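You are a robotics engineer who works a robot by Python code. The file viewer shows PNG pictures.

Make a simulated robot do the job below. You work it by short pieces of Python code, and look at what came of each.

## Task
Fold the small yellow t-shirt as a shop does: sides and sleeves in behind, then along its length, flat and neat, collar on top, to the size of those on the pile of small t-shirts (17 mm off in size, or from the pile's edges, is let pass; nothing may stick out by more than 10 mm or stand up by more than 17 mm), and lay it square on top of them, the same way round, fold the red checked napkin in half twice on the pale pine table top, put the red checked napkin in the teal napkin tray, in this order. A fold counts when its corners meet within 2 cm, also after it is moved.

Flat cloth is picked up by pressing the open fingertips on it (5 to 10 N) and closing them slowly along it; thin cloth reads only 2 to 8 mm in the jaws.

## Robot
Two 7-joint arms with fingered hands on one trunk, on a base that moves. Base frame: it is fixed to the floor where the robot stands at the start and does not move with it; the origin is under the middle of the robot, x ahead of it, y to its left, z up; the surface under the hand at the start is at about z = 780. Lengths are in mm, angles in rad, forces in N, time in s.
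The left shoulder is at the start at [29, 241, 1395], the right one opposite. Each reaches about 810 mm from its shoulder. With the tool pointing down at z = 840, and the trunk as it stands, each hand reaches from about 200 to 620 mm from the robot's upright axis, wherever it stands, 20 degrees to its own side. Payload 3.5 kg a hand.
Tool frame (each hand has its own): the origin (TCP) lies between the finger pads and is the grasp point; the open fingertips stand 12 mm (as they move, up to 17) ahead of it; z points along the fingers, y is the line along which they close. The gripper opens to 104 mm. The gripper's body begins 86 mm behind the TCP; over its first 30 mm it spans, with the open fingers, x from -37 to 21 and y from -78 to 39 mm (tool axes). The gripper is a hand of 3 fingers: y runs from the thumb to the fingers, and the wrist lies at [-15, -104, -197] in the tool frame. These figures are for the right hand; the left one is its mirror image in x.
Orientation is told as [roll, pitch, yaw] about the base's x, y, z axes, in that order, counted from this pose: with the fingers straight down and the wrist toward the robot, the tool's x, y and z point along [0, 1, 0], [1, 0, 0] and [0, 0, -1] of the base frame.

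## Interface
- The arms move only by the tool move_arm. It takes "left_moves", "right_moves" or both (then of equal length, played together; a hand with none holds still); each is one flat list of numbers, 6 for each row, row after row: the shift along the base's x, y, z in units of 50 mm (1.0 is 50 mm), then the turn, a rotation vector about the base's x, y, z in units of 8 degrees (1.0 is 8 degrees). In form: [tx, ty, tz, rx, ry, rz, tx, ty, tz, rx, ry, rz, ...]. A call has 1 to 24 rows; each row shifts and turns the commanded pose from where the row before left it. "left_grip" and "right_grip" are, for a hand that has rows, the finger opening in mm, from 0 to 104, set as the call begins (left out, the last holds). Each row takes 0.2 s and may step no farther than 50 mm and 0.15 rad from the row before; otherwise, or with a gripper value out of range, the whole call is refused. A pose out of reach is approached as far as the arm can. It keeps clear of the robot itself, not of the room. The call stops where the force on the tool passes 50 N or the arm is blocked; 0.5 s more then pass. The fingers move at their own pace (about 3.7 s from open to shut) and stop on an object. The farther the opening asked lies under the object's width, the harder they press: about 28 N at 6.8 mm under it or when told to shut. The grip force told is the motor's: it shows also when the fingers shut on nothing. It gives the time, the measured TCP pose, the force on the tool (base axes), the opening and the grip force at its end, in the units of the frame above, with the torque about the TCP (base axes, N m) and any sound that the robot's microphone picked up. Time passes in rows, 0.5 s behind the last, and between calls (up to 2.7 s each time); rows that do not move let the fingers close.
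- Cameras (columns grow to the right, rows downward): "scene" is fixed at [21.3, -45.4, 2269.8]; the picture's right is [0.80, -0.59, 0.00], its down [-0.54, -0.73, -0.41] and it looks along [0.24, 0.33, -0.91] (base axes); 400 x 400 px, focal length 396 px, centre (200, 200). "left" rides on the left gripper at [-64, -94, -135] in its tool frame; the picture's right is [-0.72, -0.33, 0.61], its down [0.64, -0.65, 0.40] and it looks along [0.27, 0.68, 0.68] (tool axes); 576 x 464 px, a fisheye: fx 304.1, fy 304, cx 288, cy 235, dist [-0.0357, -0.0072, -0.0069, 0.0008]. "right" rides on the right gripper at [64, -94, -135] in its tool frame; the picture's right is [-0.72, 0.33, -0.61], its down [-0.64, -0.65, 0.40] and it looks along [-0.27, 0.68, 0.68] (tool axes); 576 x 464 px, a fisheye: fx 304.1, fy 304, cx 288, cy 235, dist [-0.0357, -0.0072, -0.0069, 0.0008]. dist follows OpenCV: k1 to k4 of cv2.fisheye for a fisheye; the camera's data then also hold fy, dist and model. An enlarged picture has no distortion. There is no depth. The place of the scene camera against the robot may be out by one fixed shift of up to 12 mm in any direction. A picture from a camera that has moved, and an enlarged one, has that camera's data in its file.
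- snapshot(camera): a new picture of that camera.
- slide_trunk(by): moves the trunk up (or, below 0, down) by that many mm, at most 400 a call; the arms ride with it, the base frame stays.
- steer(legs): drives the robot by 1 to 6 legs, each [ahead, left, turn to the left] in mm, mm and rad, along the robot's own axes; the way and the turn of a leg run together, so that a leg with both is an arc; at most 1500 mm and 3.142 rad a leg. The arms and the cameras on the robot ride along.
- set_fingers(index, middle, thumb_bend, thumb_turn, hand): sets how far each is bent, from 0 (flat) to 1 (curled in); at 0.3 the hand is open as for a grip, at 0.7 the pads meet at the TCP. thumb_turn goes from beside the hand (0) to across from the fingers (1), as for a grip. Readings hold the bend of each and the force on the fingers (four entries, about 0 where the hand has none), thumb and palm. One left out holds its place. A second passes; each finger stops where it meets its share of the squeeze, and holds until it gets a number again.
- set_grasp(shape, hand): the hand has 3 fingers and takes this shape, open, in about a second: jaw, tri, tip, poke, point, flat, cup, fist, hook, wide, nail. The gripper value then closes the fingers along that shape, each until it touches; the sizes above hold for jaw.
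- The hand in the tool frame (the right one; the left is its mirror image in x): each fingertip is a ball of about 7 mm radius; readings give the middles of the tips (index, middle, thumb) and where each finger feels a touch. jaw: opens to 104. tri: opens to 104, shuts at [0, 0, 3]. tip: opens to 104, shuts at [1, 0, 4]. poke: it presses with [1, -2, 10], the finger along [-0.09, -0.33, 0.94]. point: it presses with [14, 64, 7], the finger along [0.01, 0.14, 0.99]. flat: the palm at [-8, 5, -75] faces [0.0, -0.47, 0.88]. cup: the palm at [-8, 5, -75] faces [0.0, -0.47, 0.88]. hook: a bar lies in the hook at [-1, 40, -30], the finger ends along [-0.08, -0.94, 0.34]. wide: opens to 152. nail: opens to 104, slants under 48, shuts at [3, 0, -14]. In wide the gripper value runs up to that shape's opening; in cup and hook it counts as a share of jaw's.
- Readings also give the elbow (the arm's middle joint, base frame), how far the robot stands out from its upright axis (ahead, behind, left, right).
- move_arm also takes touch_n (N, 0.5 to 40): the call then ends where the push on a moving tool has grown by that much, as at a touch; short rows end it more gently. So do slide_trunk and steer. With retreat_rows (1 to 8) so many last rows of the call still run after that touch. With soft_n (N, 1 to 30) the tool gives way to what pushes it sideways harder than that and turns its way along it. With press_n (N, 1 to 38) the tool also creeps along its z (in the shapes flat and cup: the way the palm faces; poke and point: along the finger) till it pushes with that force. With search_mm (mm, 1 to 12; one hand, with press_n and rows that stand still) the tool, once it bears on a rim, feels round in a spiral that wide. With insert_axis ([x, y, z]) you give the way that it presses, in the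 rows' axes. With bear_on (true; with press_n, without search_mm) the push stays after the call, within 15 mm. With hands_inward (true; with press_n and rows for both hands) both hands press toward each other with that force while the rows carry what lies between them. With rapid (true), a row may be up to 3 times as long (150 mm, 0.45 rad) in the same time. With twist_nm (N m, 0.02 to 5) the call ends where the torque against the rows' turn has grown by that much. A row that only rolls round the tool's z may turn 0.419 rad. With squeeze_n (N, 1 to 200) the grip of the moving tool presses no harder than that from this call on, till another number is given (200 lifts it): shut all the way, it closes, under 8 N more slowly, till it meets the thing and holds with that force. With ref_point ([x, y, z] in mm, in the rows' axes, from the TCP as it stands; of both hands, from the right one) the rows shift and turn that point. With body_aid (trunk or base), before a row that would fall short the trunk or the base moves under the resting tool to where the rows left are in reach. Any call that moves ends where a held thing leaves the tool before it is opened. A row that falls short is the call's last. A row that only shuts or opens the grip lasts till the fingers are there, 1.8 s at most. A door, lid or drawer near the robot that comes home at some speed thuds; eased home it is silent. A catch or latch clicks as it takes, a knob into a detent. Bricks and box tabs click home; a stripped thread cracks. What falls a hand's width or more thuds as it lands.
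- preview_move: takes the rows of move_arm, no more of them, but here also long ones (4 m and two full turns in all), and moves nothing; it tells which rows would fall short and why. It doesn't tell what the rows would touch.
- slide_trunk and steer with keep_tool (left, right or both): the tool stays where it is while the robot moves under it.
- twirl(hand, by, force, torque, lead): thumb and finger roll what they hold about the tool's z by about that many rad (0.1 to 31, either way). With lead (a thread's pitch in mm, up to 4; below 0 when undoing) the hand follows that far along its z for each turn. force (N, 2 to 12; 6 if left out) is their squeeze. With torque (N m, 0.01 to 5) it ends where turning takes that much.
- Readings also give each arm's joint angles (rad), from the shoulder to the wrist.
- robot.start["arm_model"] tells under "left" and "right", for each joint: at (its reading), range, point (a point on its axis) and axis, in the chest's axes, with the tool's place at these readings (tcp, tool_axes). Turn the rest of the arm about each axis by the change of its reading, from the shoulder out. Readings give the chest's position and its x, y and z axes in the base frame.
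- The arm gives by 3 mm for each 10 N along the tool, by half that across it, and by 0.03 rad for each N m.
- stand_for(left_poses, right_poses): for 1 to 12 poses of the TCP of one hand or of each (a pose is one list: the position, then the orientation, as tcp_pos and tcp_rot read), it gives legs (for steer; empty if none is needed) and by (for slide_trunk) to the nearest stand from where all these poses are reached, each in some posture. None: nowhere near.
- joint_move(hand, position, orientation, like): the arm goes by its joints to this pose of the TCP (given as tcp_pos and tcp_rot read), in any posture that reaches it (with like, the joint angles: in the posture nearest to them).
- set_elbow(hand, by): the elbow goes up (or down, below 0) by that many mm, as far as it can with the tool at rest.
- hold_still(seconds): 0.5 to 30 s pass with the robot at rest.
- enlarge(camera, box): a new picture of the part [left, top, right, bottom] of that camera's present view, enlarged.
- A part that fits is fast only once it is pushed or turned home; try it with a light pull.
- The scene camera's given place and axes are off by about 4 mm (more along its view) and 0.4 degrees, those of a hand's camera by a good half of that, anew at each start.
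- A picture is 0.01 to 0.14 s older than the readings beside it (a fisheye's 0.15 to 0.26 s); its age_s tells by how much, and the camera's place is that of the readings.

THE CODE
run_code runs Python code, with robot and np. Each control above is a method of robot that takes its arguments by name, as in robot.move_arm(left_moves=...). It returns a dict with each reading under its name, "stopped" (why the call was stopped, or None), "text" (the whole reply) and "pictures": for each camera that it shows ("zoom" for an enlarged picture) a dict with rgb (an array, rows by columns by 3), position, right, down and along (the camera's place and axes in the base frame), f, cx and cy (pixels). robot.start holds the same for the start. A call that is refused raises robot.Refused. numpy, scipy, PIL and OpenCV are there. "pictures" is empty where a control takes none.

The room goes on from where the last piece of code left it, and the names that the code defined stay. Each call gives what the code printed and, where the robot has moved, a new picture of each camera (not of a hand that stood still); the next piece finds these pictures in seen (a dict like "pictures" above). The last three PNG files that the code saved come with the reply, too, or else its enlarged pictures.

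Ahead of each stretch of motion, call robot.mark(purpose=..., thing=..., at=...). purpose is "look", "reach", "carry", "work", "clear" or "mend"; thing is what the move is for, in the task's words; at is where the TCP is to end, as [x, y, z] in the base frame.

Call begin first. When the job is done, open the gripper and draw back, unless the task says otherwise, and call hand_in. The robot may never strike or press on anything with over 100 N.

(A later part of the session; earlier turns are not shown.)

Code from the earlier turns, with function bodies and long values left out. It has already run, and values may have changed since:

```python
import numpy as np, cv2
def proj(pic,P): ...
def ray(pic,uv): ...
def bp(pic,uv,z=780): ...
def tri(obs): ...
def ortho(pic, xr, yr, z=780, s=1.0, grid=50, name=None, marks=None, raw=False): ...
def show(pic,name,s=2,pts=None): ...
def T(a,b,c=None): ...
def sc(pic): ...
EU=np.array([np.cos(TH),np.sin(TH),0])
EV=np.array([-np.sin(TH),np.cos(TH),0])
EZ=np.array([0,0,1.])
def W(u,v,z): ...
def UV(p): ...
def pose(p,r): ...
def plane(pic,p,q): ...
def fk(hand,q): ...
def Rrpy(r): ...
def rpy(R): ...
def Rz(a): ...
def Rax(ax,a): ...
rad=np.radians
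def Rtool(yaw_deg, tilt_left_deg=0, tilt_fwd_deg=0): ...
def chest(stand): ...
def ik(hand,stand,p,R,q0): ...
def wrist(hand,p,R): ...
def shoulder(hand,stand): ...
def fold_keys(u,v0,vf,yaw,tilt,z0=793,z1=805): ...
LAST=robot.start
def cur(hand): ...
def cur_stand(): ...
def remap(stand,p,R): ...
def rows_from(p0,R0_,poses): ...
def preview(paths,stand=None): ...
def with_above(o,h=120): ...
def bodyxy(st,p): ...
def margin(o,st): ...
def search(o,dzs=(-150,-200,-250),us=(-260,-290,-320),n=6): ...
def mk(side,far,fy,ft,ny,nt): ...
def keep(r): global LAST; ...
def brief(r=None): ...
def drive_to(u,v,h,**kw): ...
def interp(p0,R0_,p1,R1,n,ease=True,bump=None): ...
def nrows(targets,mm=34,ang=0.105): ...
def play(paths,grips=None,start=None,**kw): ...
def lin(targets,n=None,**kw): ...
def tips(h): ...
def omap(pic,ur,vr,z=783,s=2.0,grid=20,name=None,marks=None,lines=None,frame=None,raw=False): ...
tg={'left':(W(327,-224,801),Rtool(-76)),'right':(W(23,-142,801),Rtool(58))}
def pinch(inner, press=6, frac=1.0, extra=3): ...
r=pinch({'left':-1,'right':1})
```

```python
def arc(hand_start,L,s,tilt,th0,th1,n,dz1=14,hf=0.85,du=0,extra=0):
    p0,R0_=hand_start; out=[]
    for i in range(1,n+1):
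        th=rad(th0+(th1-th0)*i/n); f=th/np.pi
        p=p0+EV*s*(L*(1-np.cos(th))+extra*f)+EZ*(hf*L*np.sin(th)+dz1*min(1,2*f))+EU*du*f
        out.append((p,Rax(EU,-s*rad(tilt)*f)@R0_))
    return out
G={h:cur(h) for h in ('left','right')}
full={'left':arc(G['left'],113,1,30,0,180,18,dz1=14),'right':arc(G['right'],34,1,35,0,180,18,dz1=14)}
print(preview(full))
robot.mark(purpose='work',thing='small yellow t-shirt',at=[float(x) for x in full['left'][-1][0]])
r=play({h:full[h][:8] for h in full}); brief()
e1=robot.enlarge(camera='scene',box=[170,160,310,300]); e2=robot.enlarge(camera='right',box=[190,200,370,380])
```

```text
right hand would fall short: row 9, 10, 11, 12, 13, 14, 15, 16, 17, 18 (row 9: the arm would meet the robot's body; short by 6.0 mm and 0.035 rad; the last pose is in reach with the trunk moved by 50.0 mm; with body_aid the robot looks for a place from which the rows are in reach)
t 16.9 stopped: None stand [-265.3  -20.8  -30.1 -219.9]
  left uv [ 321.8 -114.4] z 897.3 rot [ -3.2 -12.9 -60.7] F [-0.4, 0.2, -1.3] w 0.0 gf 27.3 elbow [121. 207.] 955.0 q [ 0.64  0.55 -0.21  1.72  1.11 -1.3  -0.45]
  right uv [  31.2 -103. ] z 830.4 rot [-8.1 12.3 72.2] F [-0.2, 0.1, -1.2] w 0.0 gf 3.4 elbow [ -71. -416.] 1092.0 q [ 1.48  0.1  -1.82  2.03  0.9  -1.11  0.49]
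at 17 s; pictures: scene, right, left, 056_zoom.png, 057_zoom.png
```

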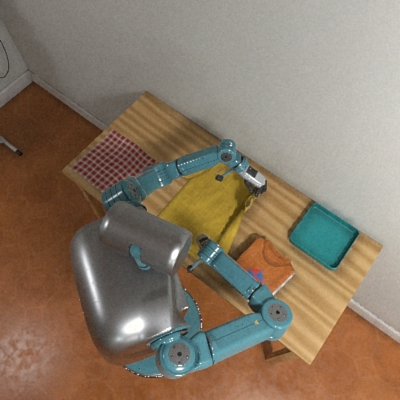

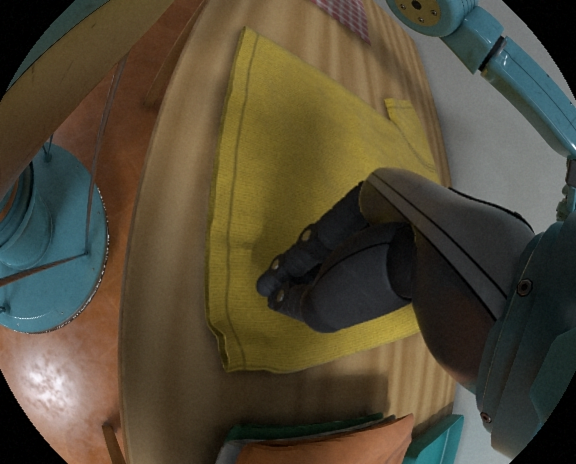

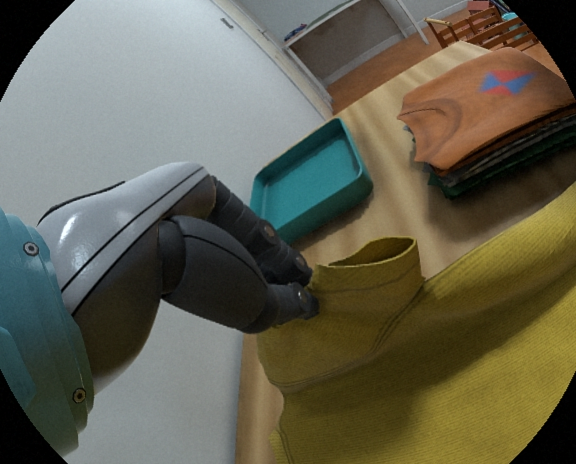

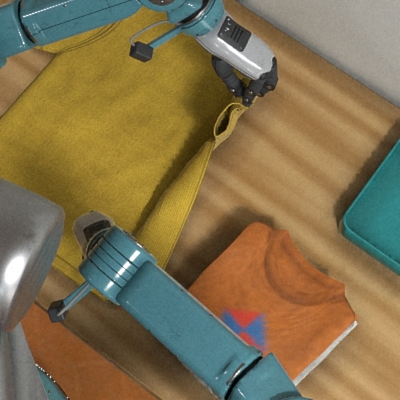

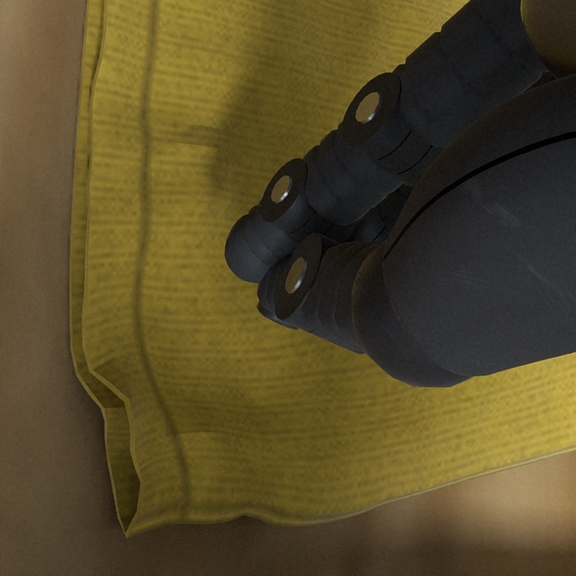

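```python
print(LAST['left_fingertips'],LAST['right_fingertips'],LAST['left_finger forces'],LAST['right_finger forces'],LAST['left_bend'],LAST['right_bend'])
omap(seen['right'],(-50,150),(-230,-30),s=4.5,grid=10,name='a.png',marks=[UV(t) for t in tips('right')])
e1=robot.enlarge(camera='left',box=[250,230,370,350]); show(e1['pictures']['zoom'],'b.png',s=1)
e2=robot.enlarge(camera='scene',box=[150,140,300,290]); omap(sc(e2['pictures']['zoom']),(-70,480),(-320,280),s=1.6,name='c.png')
```

```text
[[-7.5, 2.0, 4.8], [11.4, 0.5, 4.5], [0.3, -8.7, 3.0]] [[8.5, 2.1, 3.5], [-11.9, 4.4, 5.5], [-3.7, 0.4, 0.9]] [0.0, 0.1, 0.1, 0.0, 0.0, 0.0] [0.0, 0.0, 0.0, 0.0, 0.0, 0.0] [0.7, 0.71, 0.7, 1.0] [0.7, 0.7, 0.7, 1.0]
at 17 s; pictures: a.png, b.png, c.png
```

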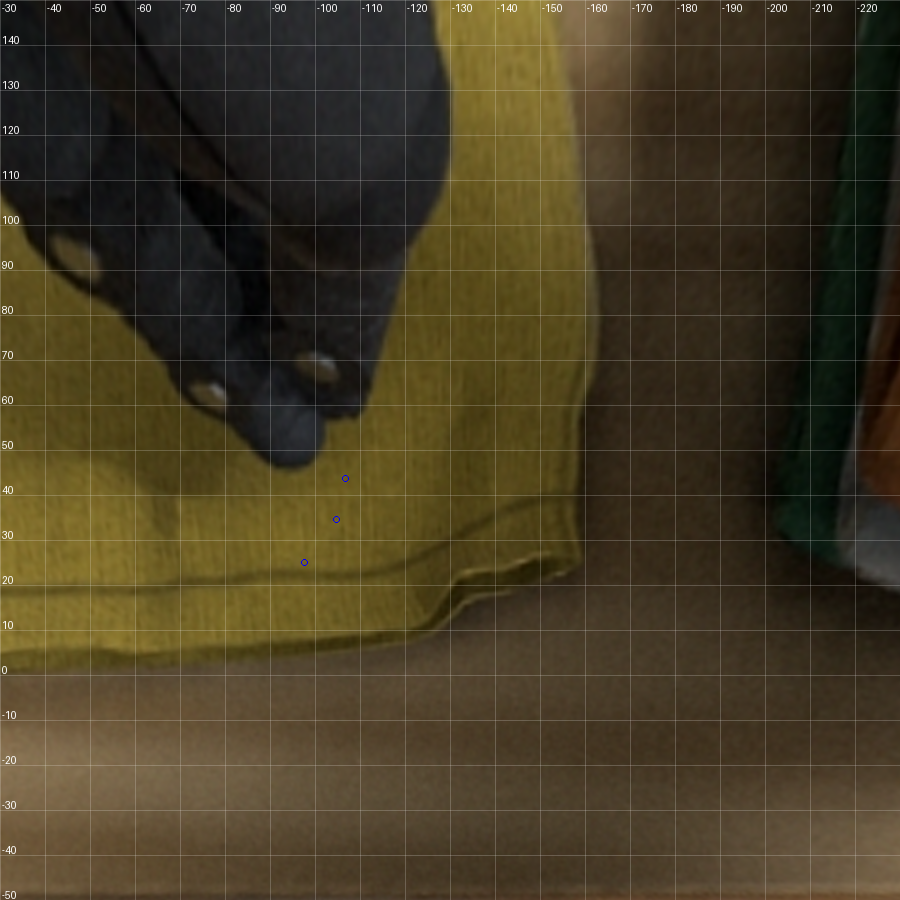

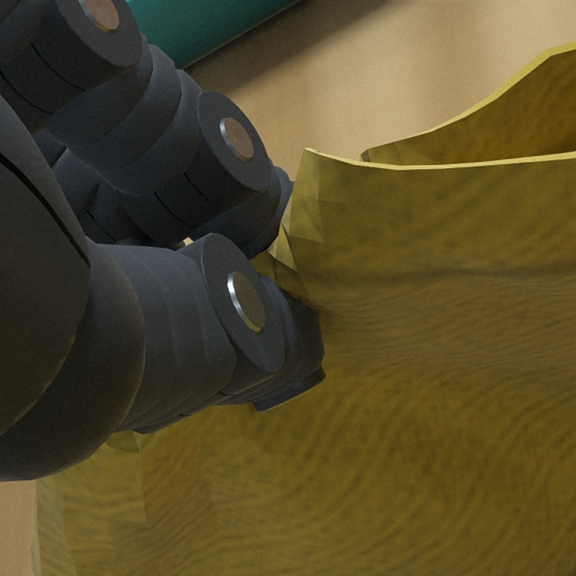

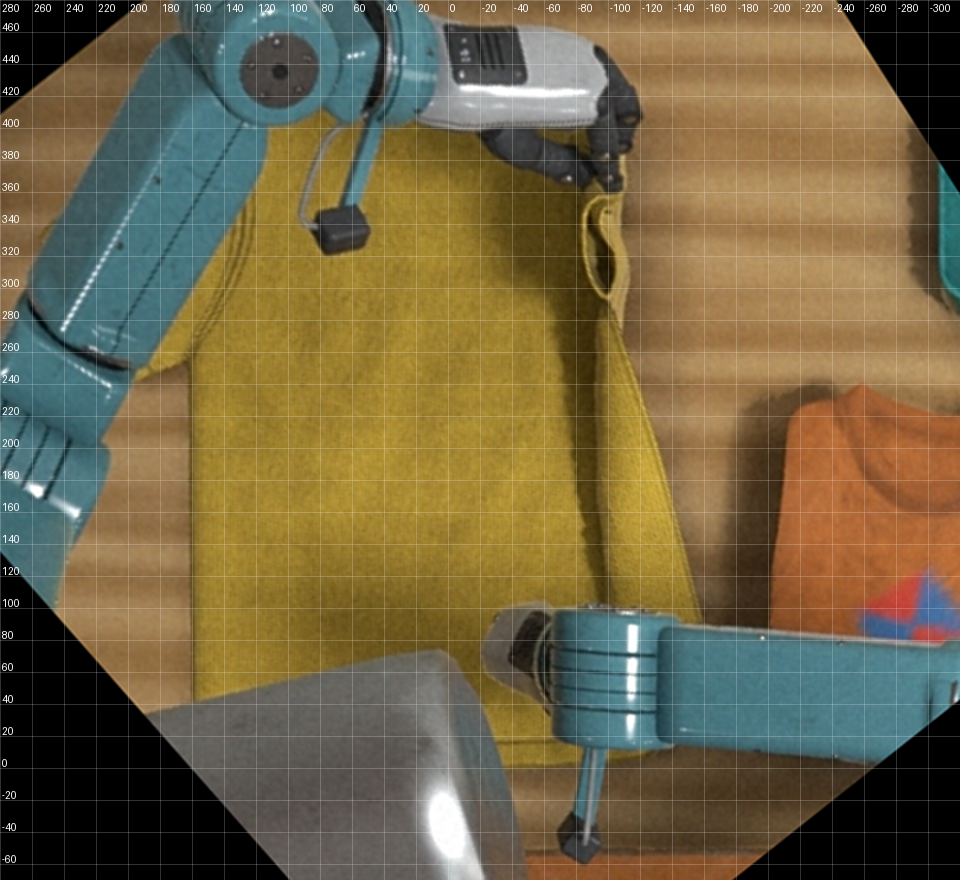

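```python
Pa=seen['right']; Pa_z=robot.enlarge(camera='right',box=[180,250,400,400])['pictures']['zoom']
robot.mark(purpose='mend',thing='small yellow t-shirt',at=[float(x) for x in W(45,-150,793)])
r=play(lin({'right':(W(45,-150,824),Rtool(72))},n=6),grips={'right':36}); brief()
Pb_z=robot.enlarge(camera='right',box=[180,230,400,400])['pictures']['zoom']
show(Pa_z,'a.png',s=2); show(Pb_z,'b.png',s=2)
omap(r['pictures']['right'],(-50,150),(-230,-30),s=4.5,grid=10,name='c.png',marks=[UV(t) for t in tips('right')])
```

```text
t 18.9 stopped: None stand [-265.3  -20.8  -30.1 -219. ]
  left uv [ 322.1 -113.7] z 897.2 rot [ -3.2 -12.8 -60.6] F [-0.5, 0.1, -1.5] w 0.0 gf 27.7 elbow [121. 207.] 956.0 q [ 0.64  0.55 -0.21  1.71  1.11 -1.3  -0.45]
  right uv [  45.3 -149.1] z 824.3 rot [ 0.   0.  87.4] F [0.4, 0.2, -0.8] w 33.5 gf 0.2 elbow [-119. -478.] 1101.0 q [ 1.5   0.36 -1.85  1.91  1.4  -0.68 -0.26]
Traceback (most recent call last):
  File "code20", line 7, in <module>
    omap(r['pictures']['right'],(-50,150),(-230,-30),s=4.5,grid=10,name='c.png',marks=[UV(t) for t in tips('right')])
         ~~~~~~~~~~~~~^^^^^^^^^
KeyError: 'right'
at 19 s; pictures: scene, right, a.png, b.png
```

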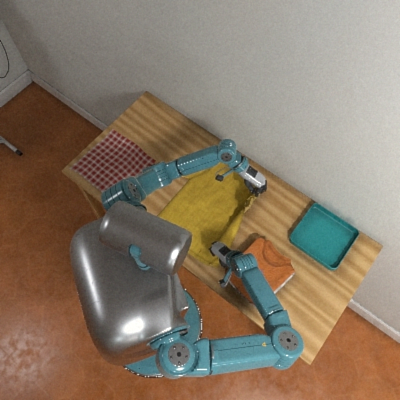

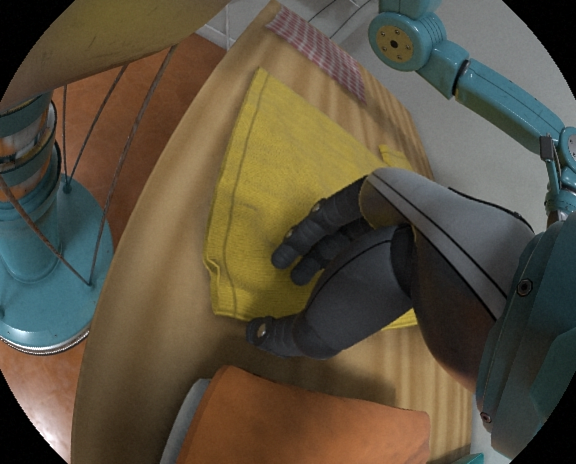

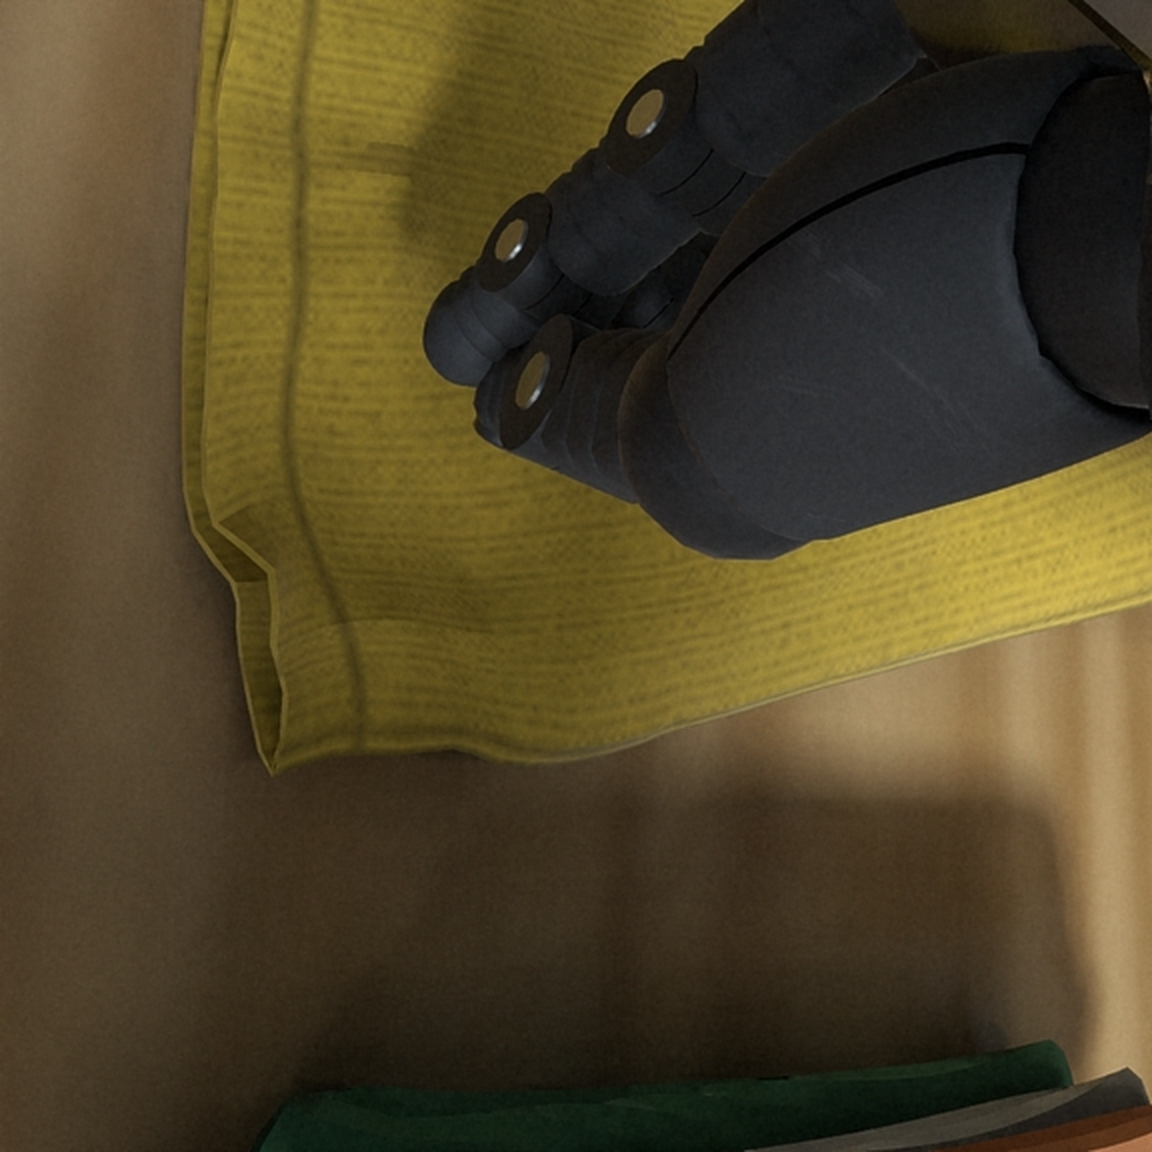

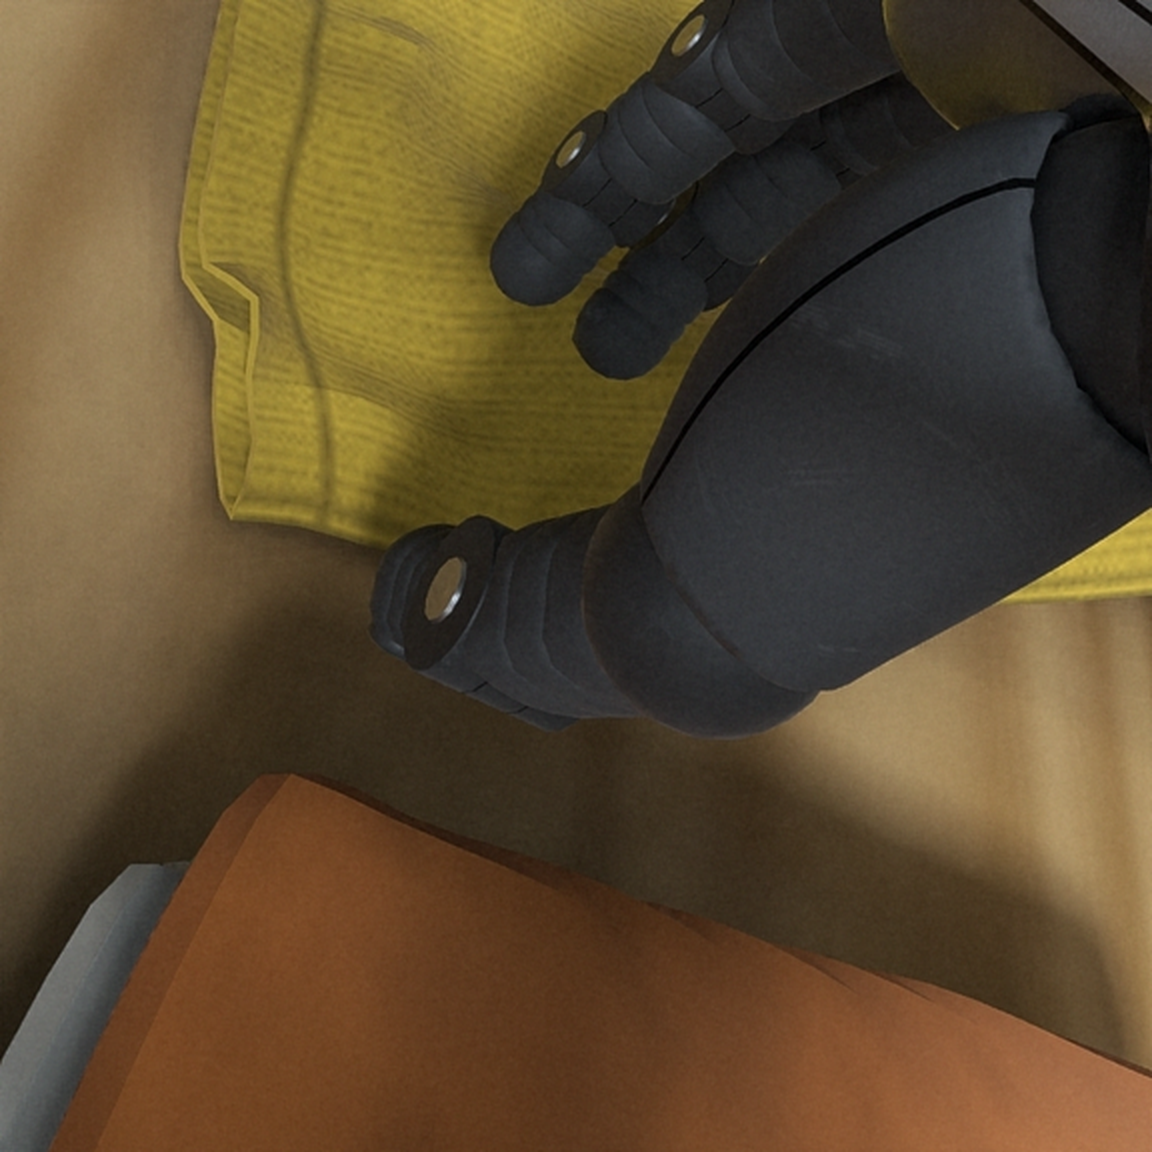

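```python
for nm,a_,b_ in [('corner',(273,772),(232,518)),('stitch',(362,752),(327,522)),('kink',(212,523),(204,265)),('kink2',(268,570),(256,302))]:
    p,e=tri([(Pa_z,np.array(a_)/2),(Pb_z,np.array(b_)/2)]); print(nm,UV(p).round(1),p[2].round(1),np.round(e,1))
print([UV(t).round(1) for t in tips('right')])
omap(seen['right'],(-50,150),(-230,-30),s=4.5,grid=10,name='c.png',marks=[UV(t) for t in tips('right')])
```

```text
corner [  26.1 -159.3] 783.5 [0.4 0.4]
stitch [  38.7 -157. ] 787.0 [0.6 0.6]
kink [  11.8 -124.9] 784.8 [0.5 0.5]
kink2 [  18.5 -130.8] 791.0 [0.7 0.7]
[array([  46.6, -123.2]), array([  63.8, -128.2]), array([  36.8, -173.3])]
at 19 s; pictures: c.png
```

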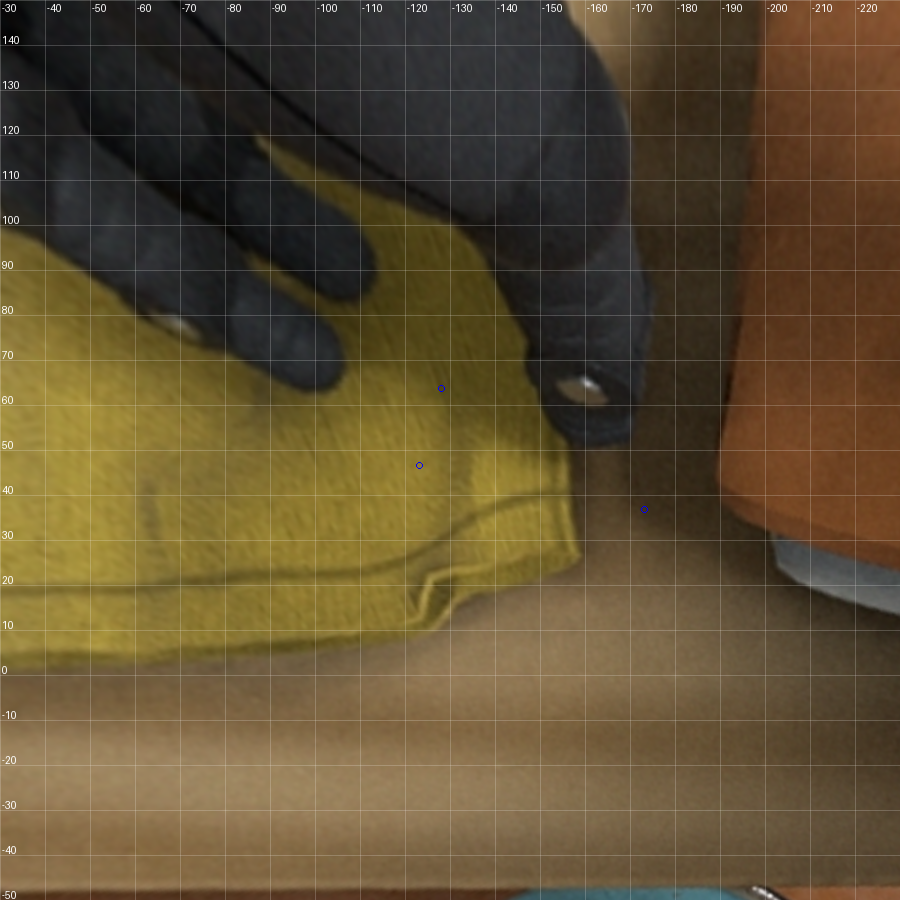

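```python
robot.mark(purpose='work',thing='small yellow t-shirt',at=[float(x) for x in full['left'][14][0]])
pl=full['left'][8:15]
pr=interp(*cur('right'),W(45,-140,846),Rtool(75),len(pl))
r=play({'left':pl,'right':pr}); brief()
e2=robot.enlarge(camera='scene',box=[150,140,300,290]); omap(sc(e2['pictures']['zoom']),(-70,480),(-320,280),s=1.6,name='c.png')
Pb_z=robot.enlarge(camera='right',box=[160,200,400,400])['pictures']['zoom']; show(Pb_z,'b.png',s=2)
```

```text
t 20.7 stopped: None stand [-265.3  -20.8  -30.1 -219.1]
  left uv [321.8   2.3] z 854.5 rot [ -6.8 -24.6 -59.4] F [-1.6, -0.1, -2.0] w 0.0 gf 28.0 elbow [ 56. 283.] 938.0 q [ 0.25  0.64  0.17  1.65  1.53 -1.2  -0.9 ]
  right uv [  44.8 -140.3] z 846.3 rot [-0.1  0.1 89.8] F [0.4, -0.8, -0.6] w 33.5 gf 0.0 elbow [-112. -475.] 1112.0 q [ 1.54  0.34 -1.82  1.93  1.46 -0.72 -0.28]
at 21 s; pictures: scene, right, left, c.png, b.png
```

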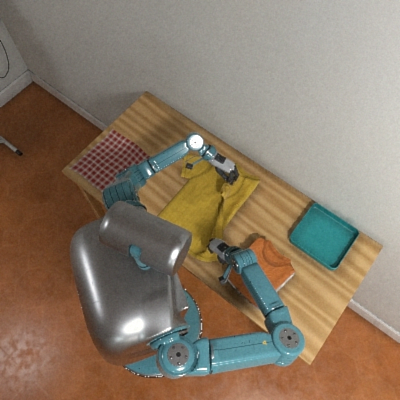

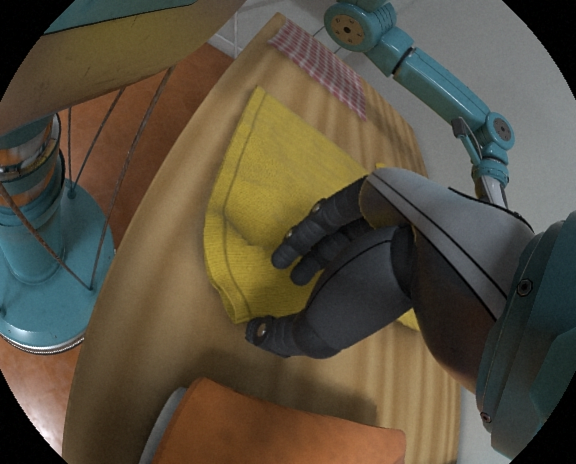

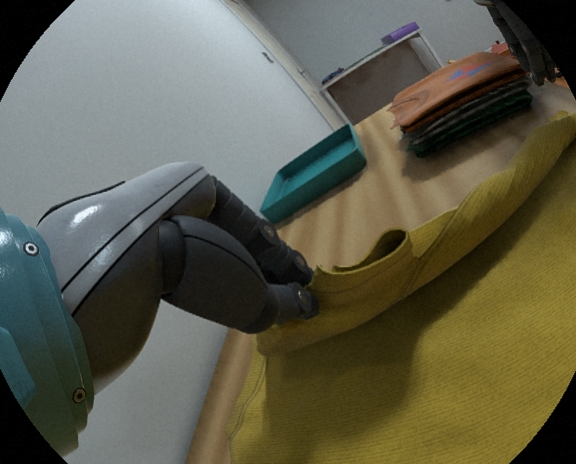

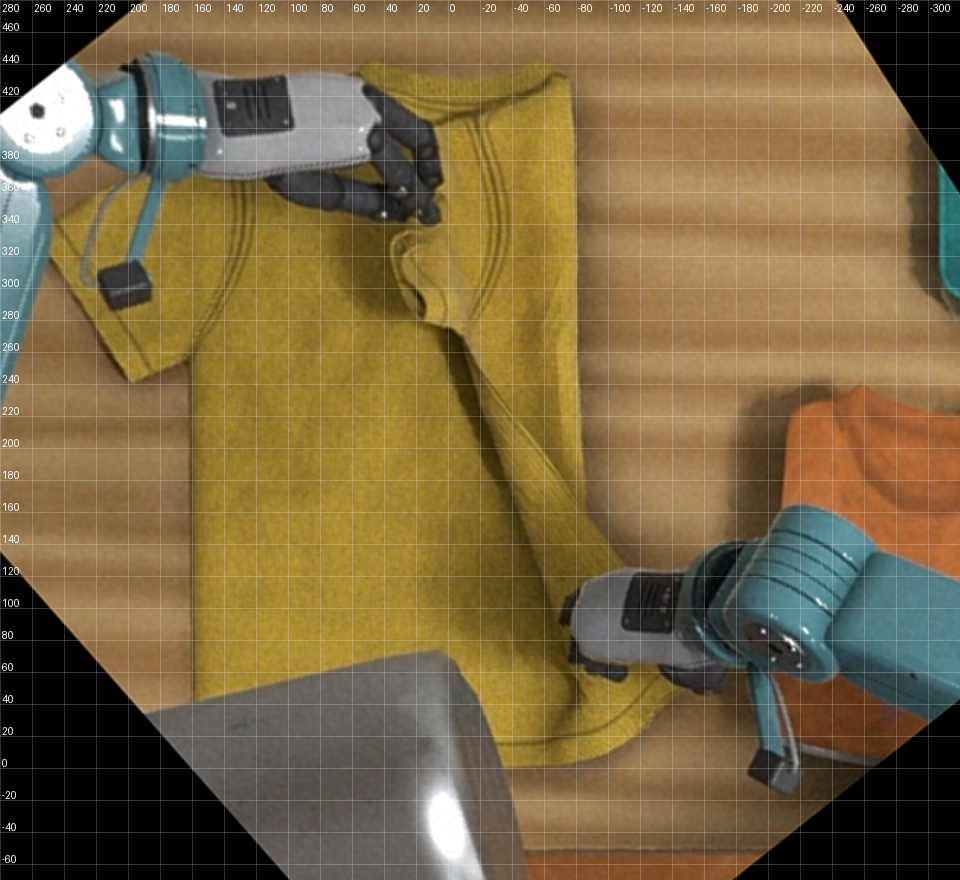

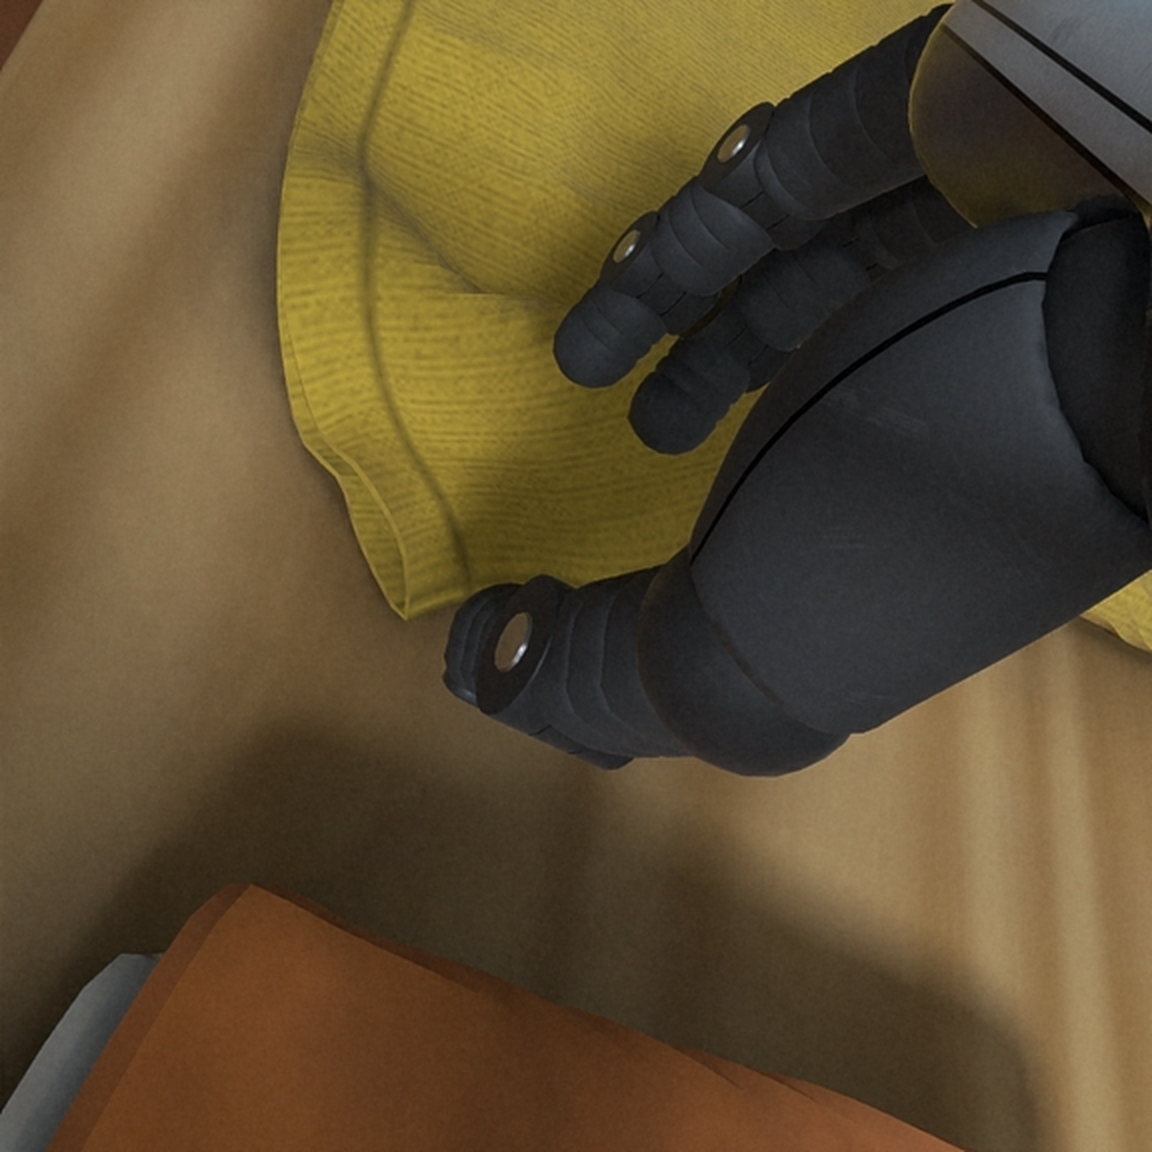

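```python
Pl_z=robot.enlarge(camera='left',box=[476,50,576,170])['pictures']['zoom']; show(Pl_z,'a.png',s=2)
p=bp(Pb_z,(405/2,617/2),784); print(UV(p))
for z in (784,794,804): print(z,UV(bp(Pb_z,(405/2,617/2),z)).round(1),proj(Pl_z,bp(Pb_z,(405/2,617/2),z))*2)
omap(seen['right'],(-50,150),(-230,-30),s=4.5,grid=10,name='c.png',marks=[UV(t) for t in tips('right')])
```

```text
[  52.40204037 -144.77453531]
784 [  52.4 -144.8] [662.11658956 955.54587393]
794 [  47.6 -148.3] [667.23679993 917.55968143]
804 [  42.8 -151.8] [672.49441443 878.55410516]
at 21 s; pictures: a.png, c.png
```

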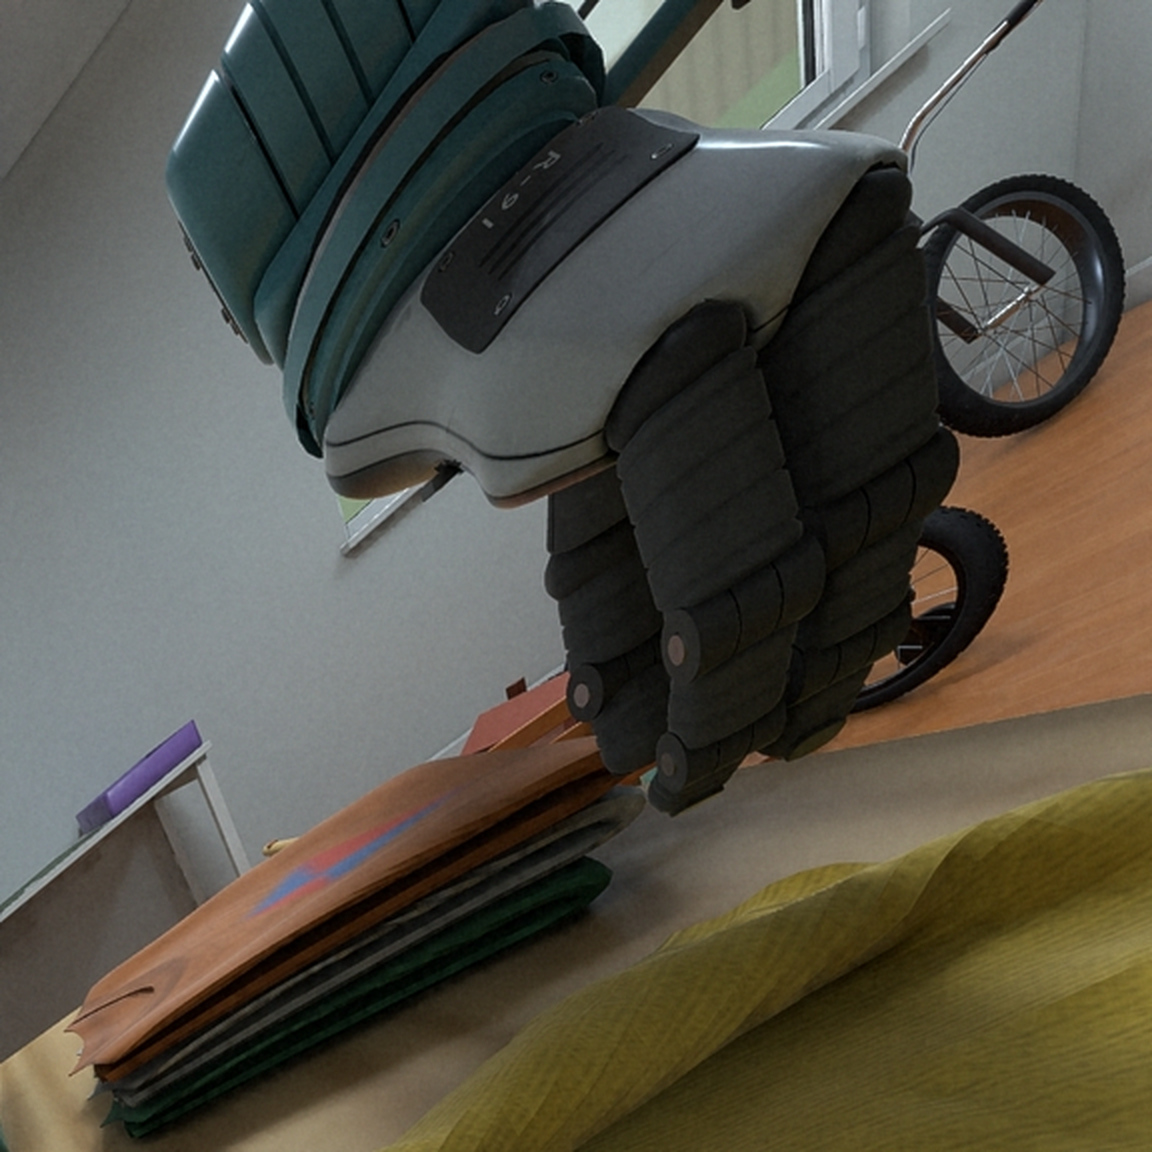

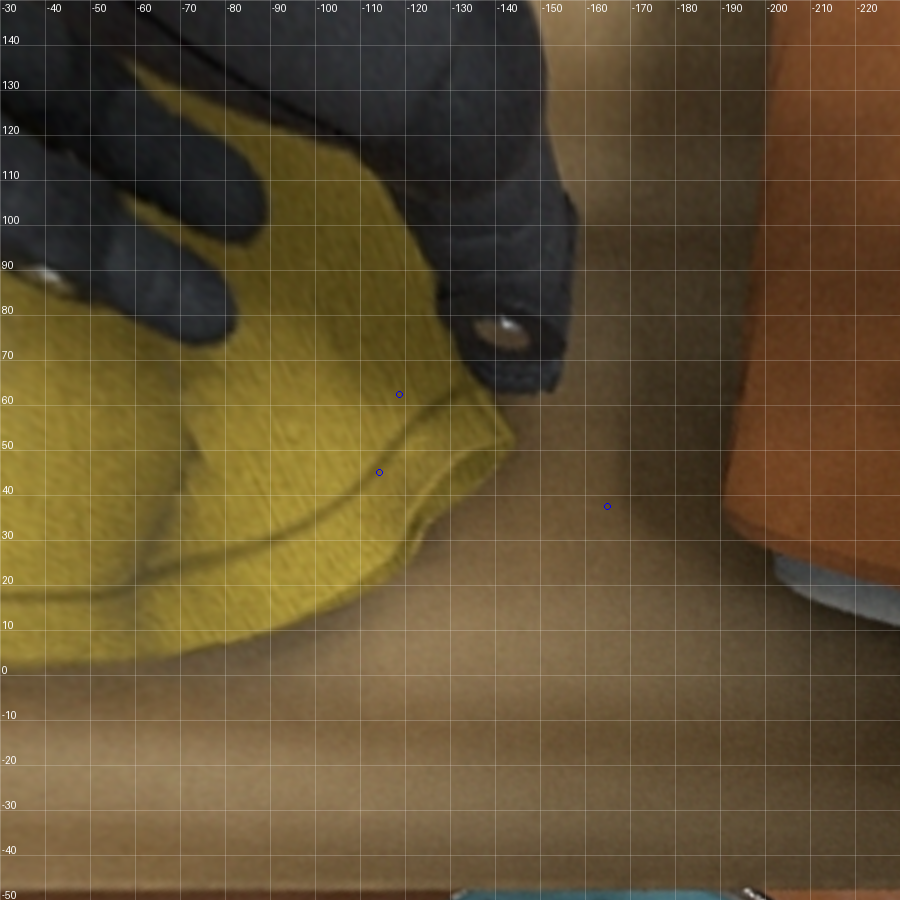

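```python
robot.mark(purpose='mend',thing='small yellow t-shirt',at=[float(x) for x in W(53,-116,793)])
r=play(lin({'right':(W(53,-116,799),Rtool(82))},n=5)); brief()
r=keep(robot.move_arm(right_moves=[0]*6*4,press_n=7)); brief()
print([UV(t).round(1) for t in tips('right')])
e0=robot.enlarge(camera='right',box=[200,210,360,370])
r=keep(robot.move_arm(right_moves=[0]*6*6,right_grip=5,press_n=7,squeeze_n=7)); brief(); print(r['right_fingertips'],r['right_finger forces'])
e1=robot.enlarge(camera='right',box=[200,210,360,370])
e2=robot.enlarge(camera='left',box=[516,80,576,140])
```

```text
t 22.8 stopped: None stand [-265.3  -20.8  -30.1 -219.1]
  left uv [321.9   2.5] z 854.5 rot [ -6.8 -24.4 -59.4] F [-1.5, 0.1, -2.0] w 0.0 gf 28.1 elbow [ 56. 284.] 939.0 q [ 0.25  0.64  0.16  1.65  1.52 -1.2  -0.9 ]
  right uv [  52.9 -116.2] z 799.1 rot [ 0.2 -0.1 97.5] F [0.1, -0.3, -0.3] w 33.5 gf 0.1 elbow [ -96. -444.] 1078.0 q [ 1.42  0.22 -1.83  1.74  1.55 -0.72 -0.55]
t 24.2 stopped: None stand [-265.3  -20.8  -30.1 -219.1]
  left uv [321.8   2.5] z 854.4 rot [ -6.8 -24.4 -59.4] F [-1.5, 0.0, -2.0] w 0.0 gf 28.1 elbow [ 56. 283.] 939.0 q [ 0.25  0.64  0.16  1.65  1.52 -1.2  -0.9 ]
  right uv [  52.9 -115.6] z 793.0 rot [ 0.1 -0.4 97.4] F [0.7, -0.4, 4.7] w 36.7 gf 0.0 elbow [ -98. -442.] 1073.0 q [ 1.41  0.22 -1.84  1.72  1.54 -0.71 -0.56]
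[array([ 49.6, -89.1]), array([ 67.6, -93.1]), array([  48.8, -140.9])]
t 26.7 stopped: None stand [-265.3  -20.8  -30.1 -219. ]
  left uv [321.7   2.5] z 854.6 rot [ -6.8 -24.4 -59.4] F [-1.7, -0.1, -2.0] w 0.0 gf 28.2 elbow [ 56. 283.] 939.0 q [ 0.25  0.64  0.16  1.65  1.52 -1.2  -0.9 ]
  right uv [  53.1 -114.3] z 792.4 rot [ 0.  -0.5 97.4] F [1.1, 1.5, 7.0] w 4.6 gf 1.8 elbow [ -97. -441.] 1072.0 q [ 1.4   0.22 -1.84  1.72  1.54 -0.71 -0.56]
[[5.9, 8.3, 2.6], [-11.0, 6.4, 2.7], [1.2, -7.3, 2.5]] [0.0, 0.0, 0.0, 0.1, 0.1, 0.0]
at 27 s; pictures: scene, right, 072_zoom.png, 074_zoom.png, 075_zoom.png
```

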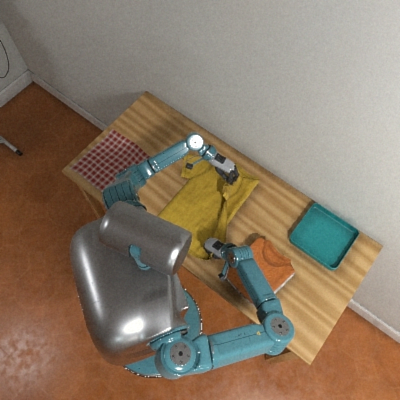

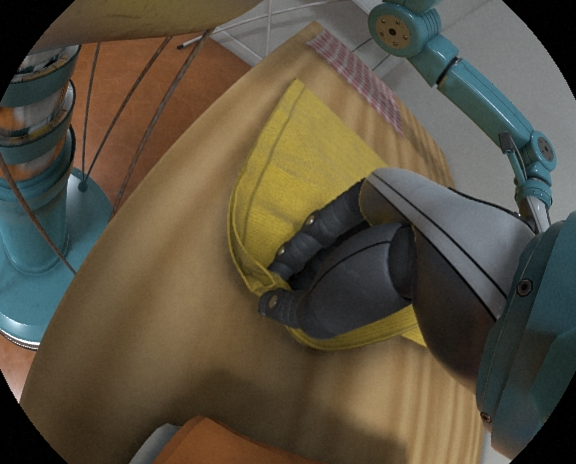

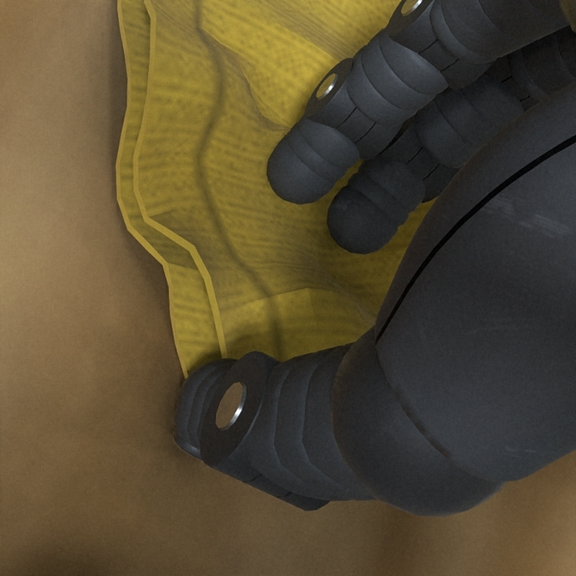

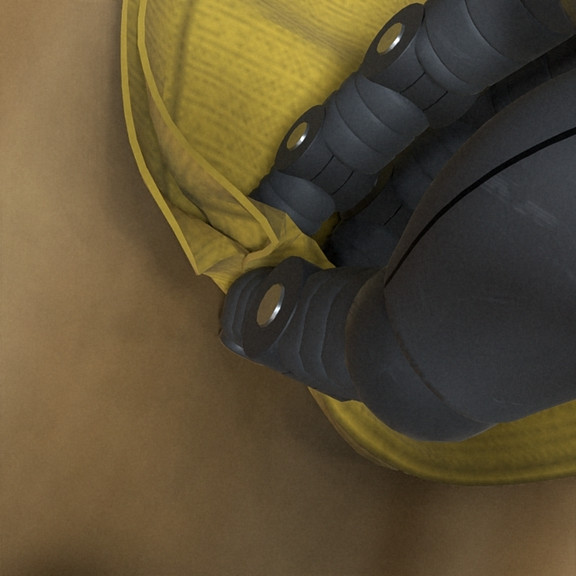

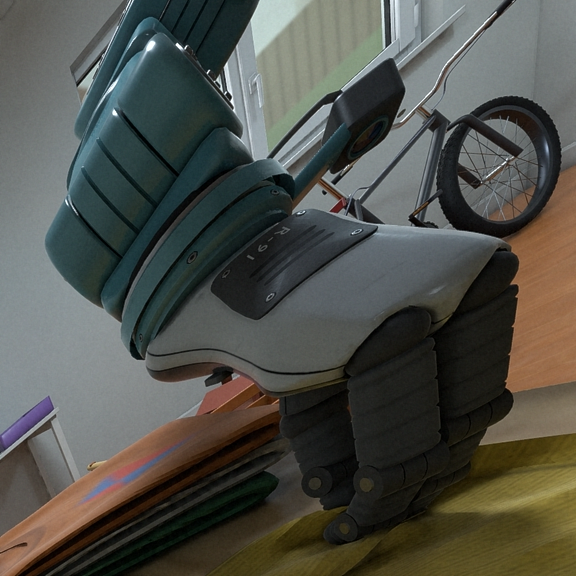

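```python
r=keep(robot.move_arm(right_moves=[0]*6*3,right_grip=0,squeeze_n=7)); brief(); print(r['right_fingertips'],r['right_finger forces'])
e1=robot.enlarge(camera='right',box=[200,210,360,370])
```

```text
t 27.5 stopped: None stand [-265.3  -20.8  -30.1 -219. ]
  left uv [321.7   2.6] z 854.6 rot [ -6.8 -24.4 -59.4] F [-1.6, 0.0, -2.0] w 0.0 gf 27.7 elbow [ 56. 283.] 939.0 q [ 0.25  0.64  0.16  1.65  1.52 -1.2  -0.9 ]
  right uv [  52.7 -114.1] z 792.6 rot [ 0.  -0.5 97.4] F [0.5, 1.4, 7.5] w 3.1 gf 7.3 elbow [ -97. -441.] 1073.0 q [ 1.4   0.22 -1.84  1.72  1.54 -0.71 -0.56]
[[7.0, 8.3, 3.1], [-11.9, 6.2, 2.9], [1.2, -7.3, 2.5]] [0.1, 0.0, 0.0, 0.0, 0.0, 0.1]
at 28 s; pictures: scene, 078_zoom.png
```

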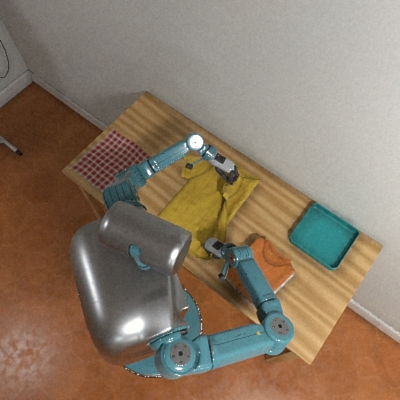

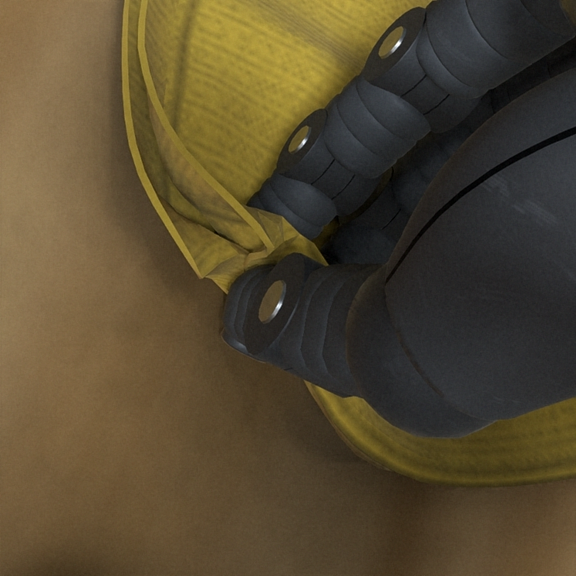

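```python
robot.mark(purpose='work',thing='small yellow t-shirt',at=[float(x) for x in W(25,-50,810)])
pl=interp(*cur('left'),W(322,-100,893),full['left'][8][1],8,bump=EZ*10)
pr=interp(*cur('right'),W(24,-108,833),Rtool(68,8),8,bump=EZ*8)
rest={'left':[(W(322,15,810),full['left'][-1][1])],'right':[(W(24,-48,812),Rtool(68,22))]}
t=preview({'left':pl+rest['left'],'right':pr+rest['right']}); print(t)
if 'row 1' not in t:
    r=play({'left':pl,'right':pr}); brief()
    e2=robot.enlarge(camera='scene',box=[150,140,300,290]); omap(sc(e2['pictures']['zoom']),(-70,480),(-320,280),s=1.6,name='c.png')
    show(robot.enlarge(camera='right',box=[160,200,400,400])['pictures']['zoom'],'b.png',s=1)
```

```text
right hand would fall short: row 9 (row 9: the arm would meet the robot's body; short by 25.0 mm and 0.105 rad; the last pose is in reach with the trunk moved by 50.0 mm; with body_aid the robot looks for a place from which the rows are in reach)
t 29.8 stopped: None stand [-265.3  -20.8  -30.1 -219.6]
  left uv [322.8 -99.9] z 893.0 rot [ -3.6 -15.1 -60.2] F [-1.2, 0.6, -1.6] w 0.0 gf 28.2 elbow [113. 222.] 951.0 q [ 0.58  0.57 -0.16  1.73  1.16 -1.26 -0.49]
  right uv [  24.7 -109.8] z 828.9 rot [-2.8  7.8 82.6] F [0.7, 0.2, -0.6] w 2.8 gf 7.1 elbow [ -86. -441.] 1101.0 q [ 1.51  0.2  -1.85  2.01  1.08 -0.89  0.22]
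at 30 s; pictures: scene, right, left, c.png, b.png
```

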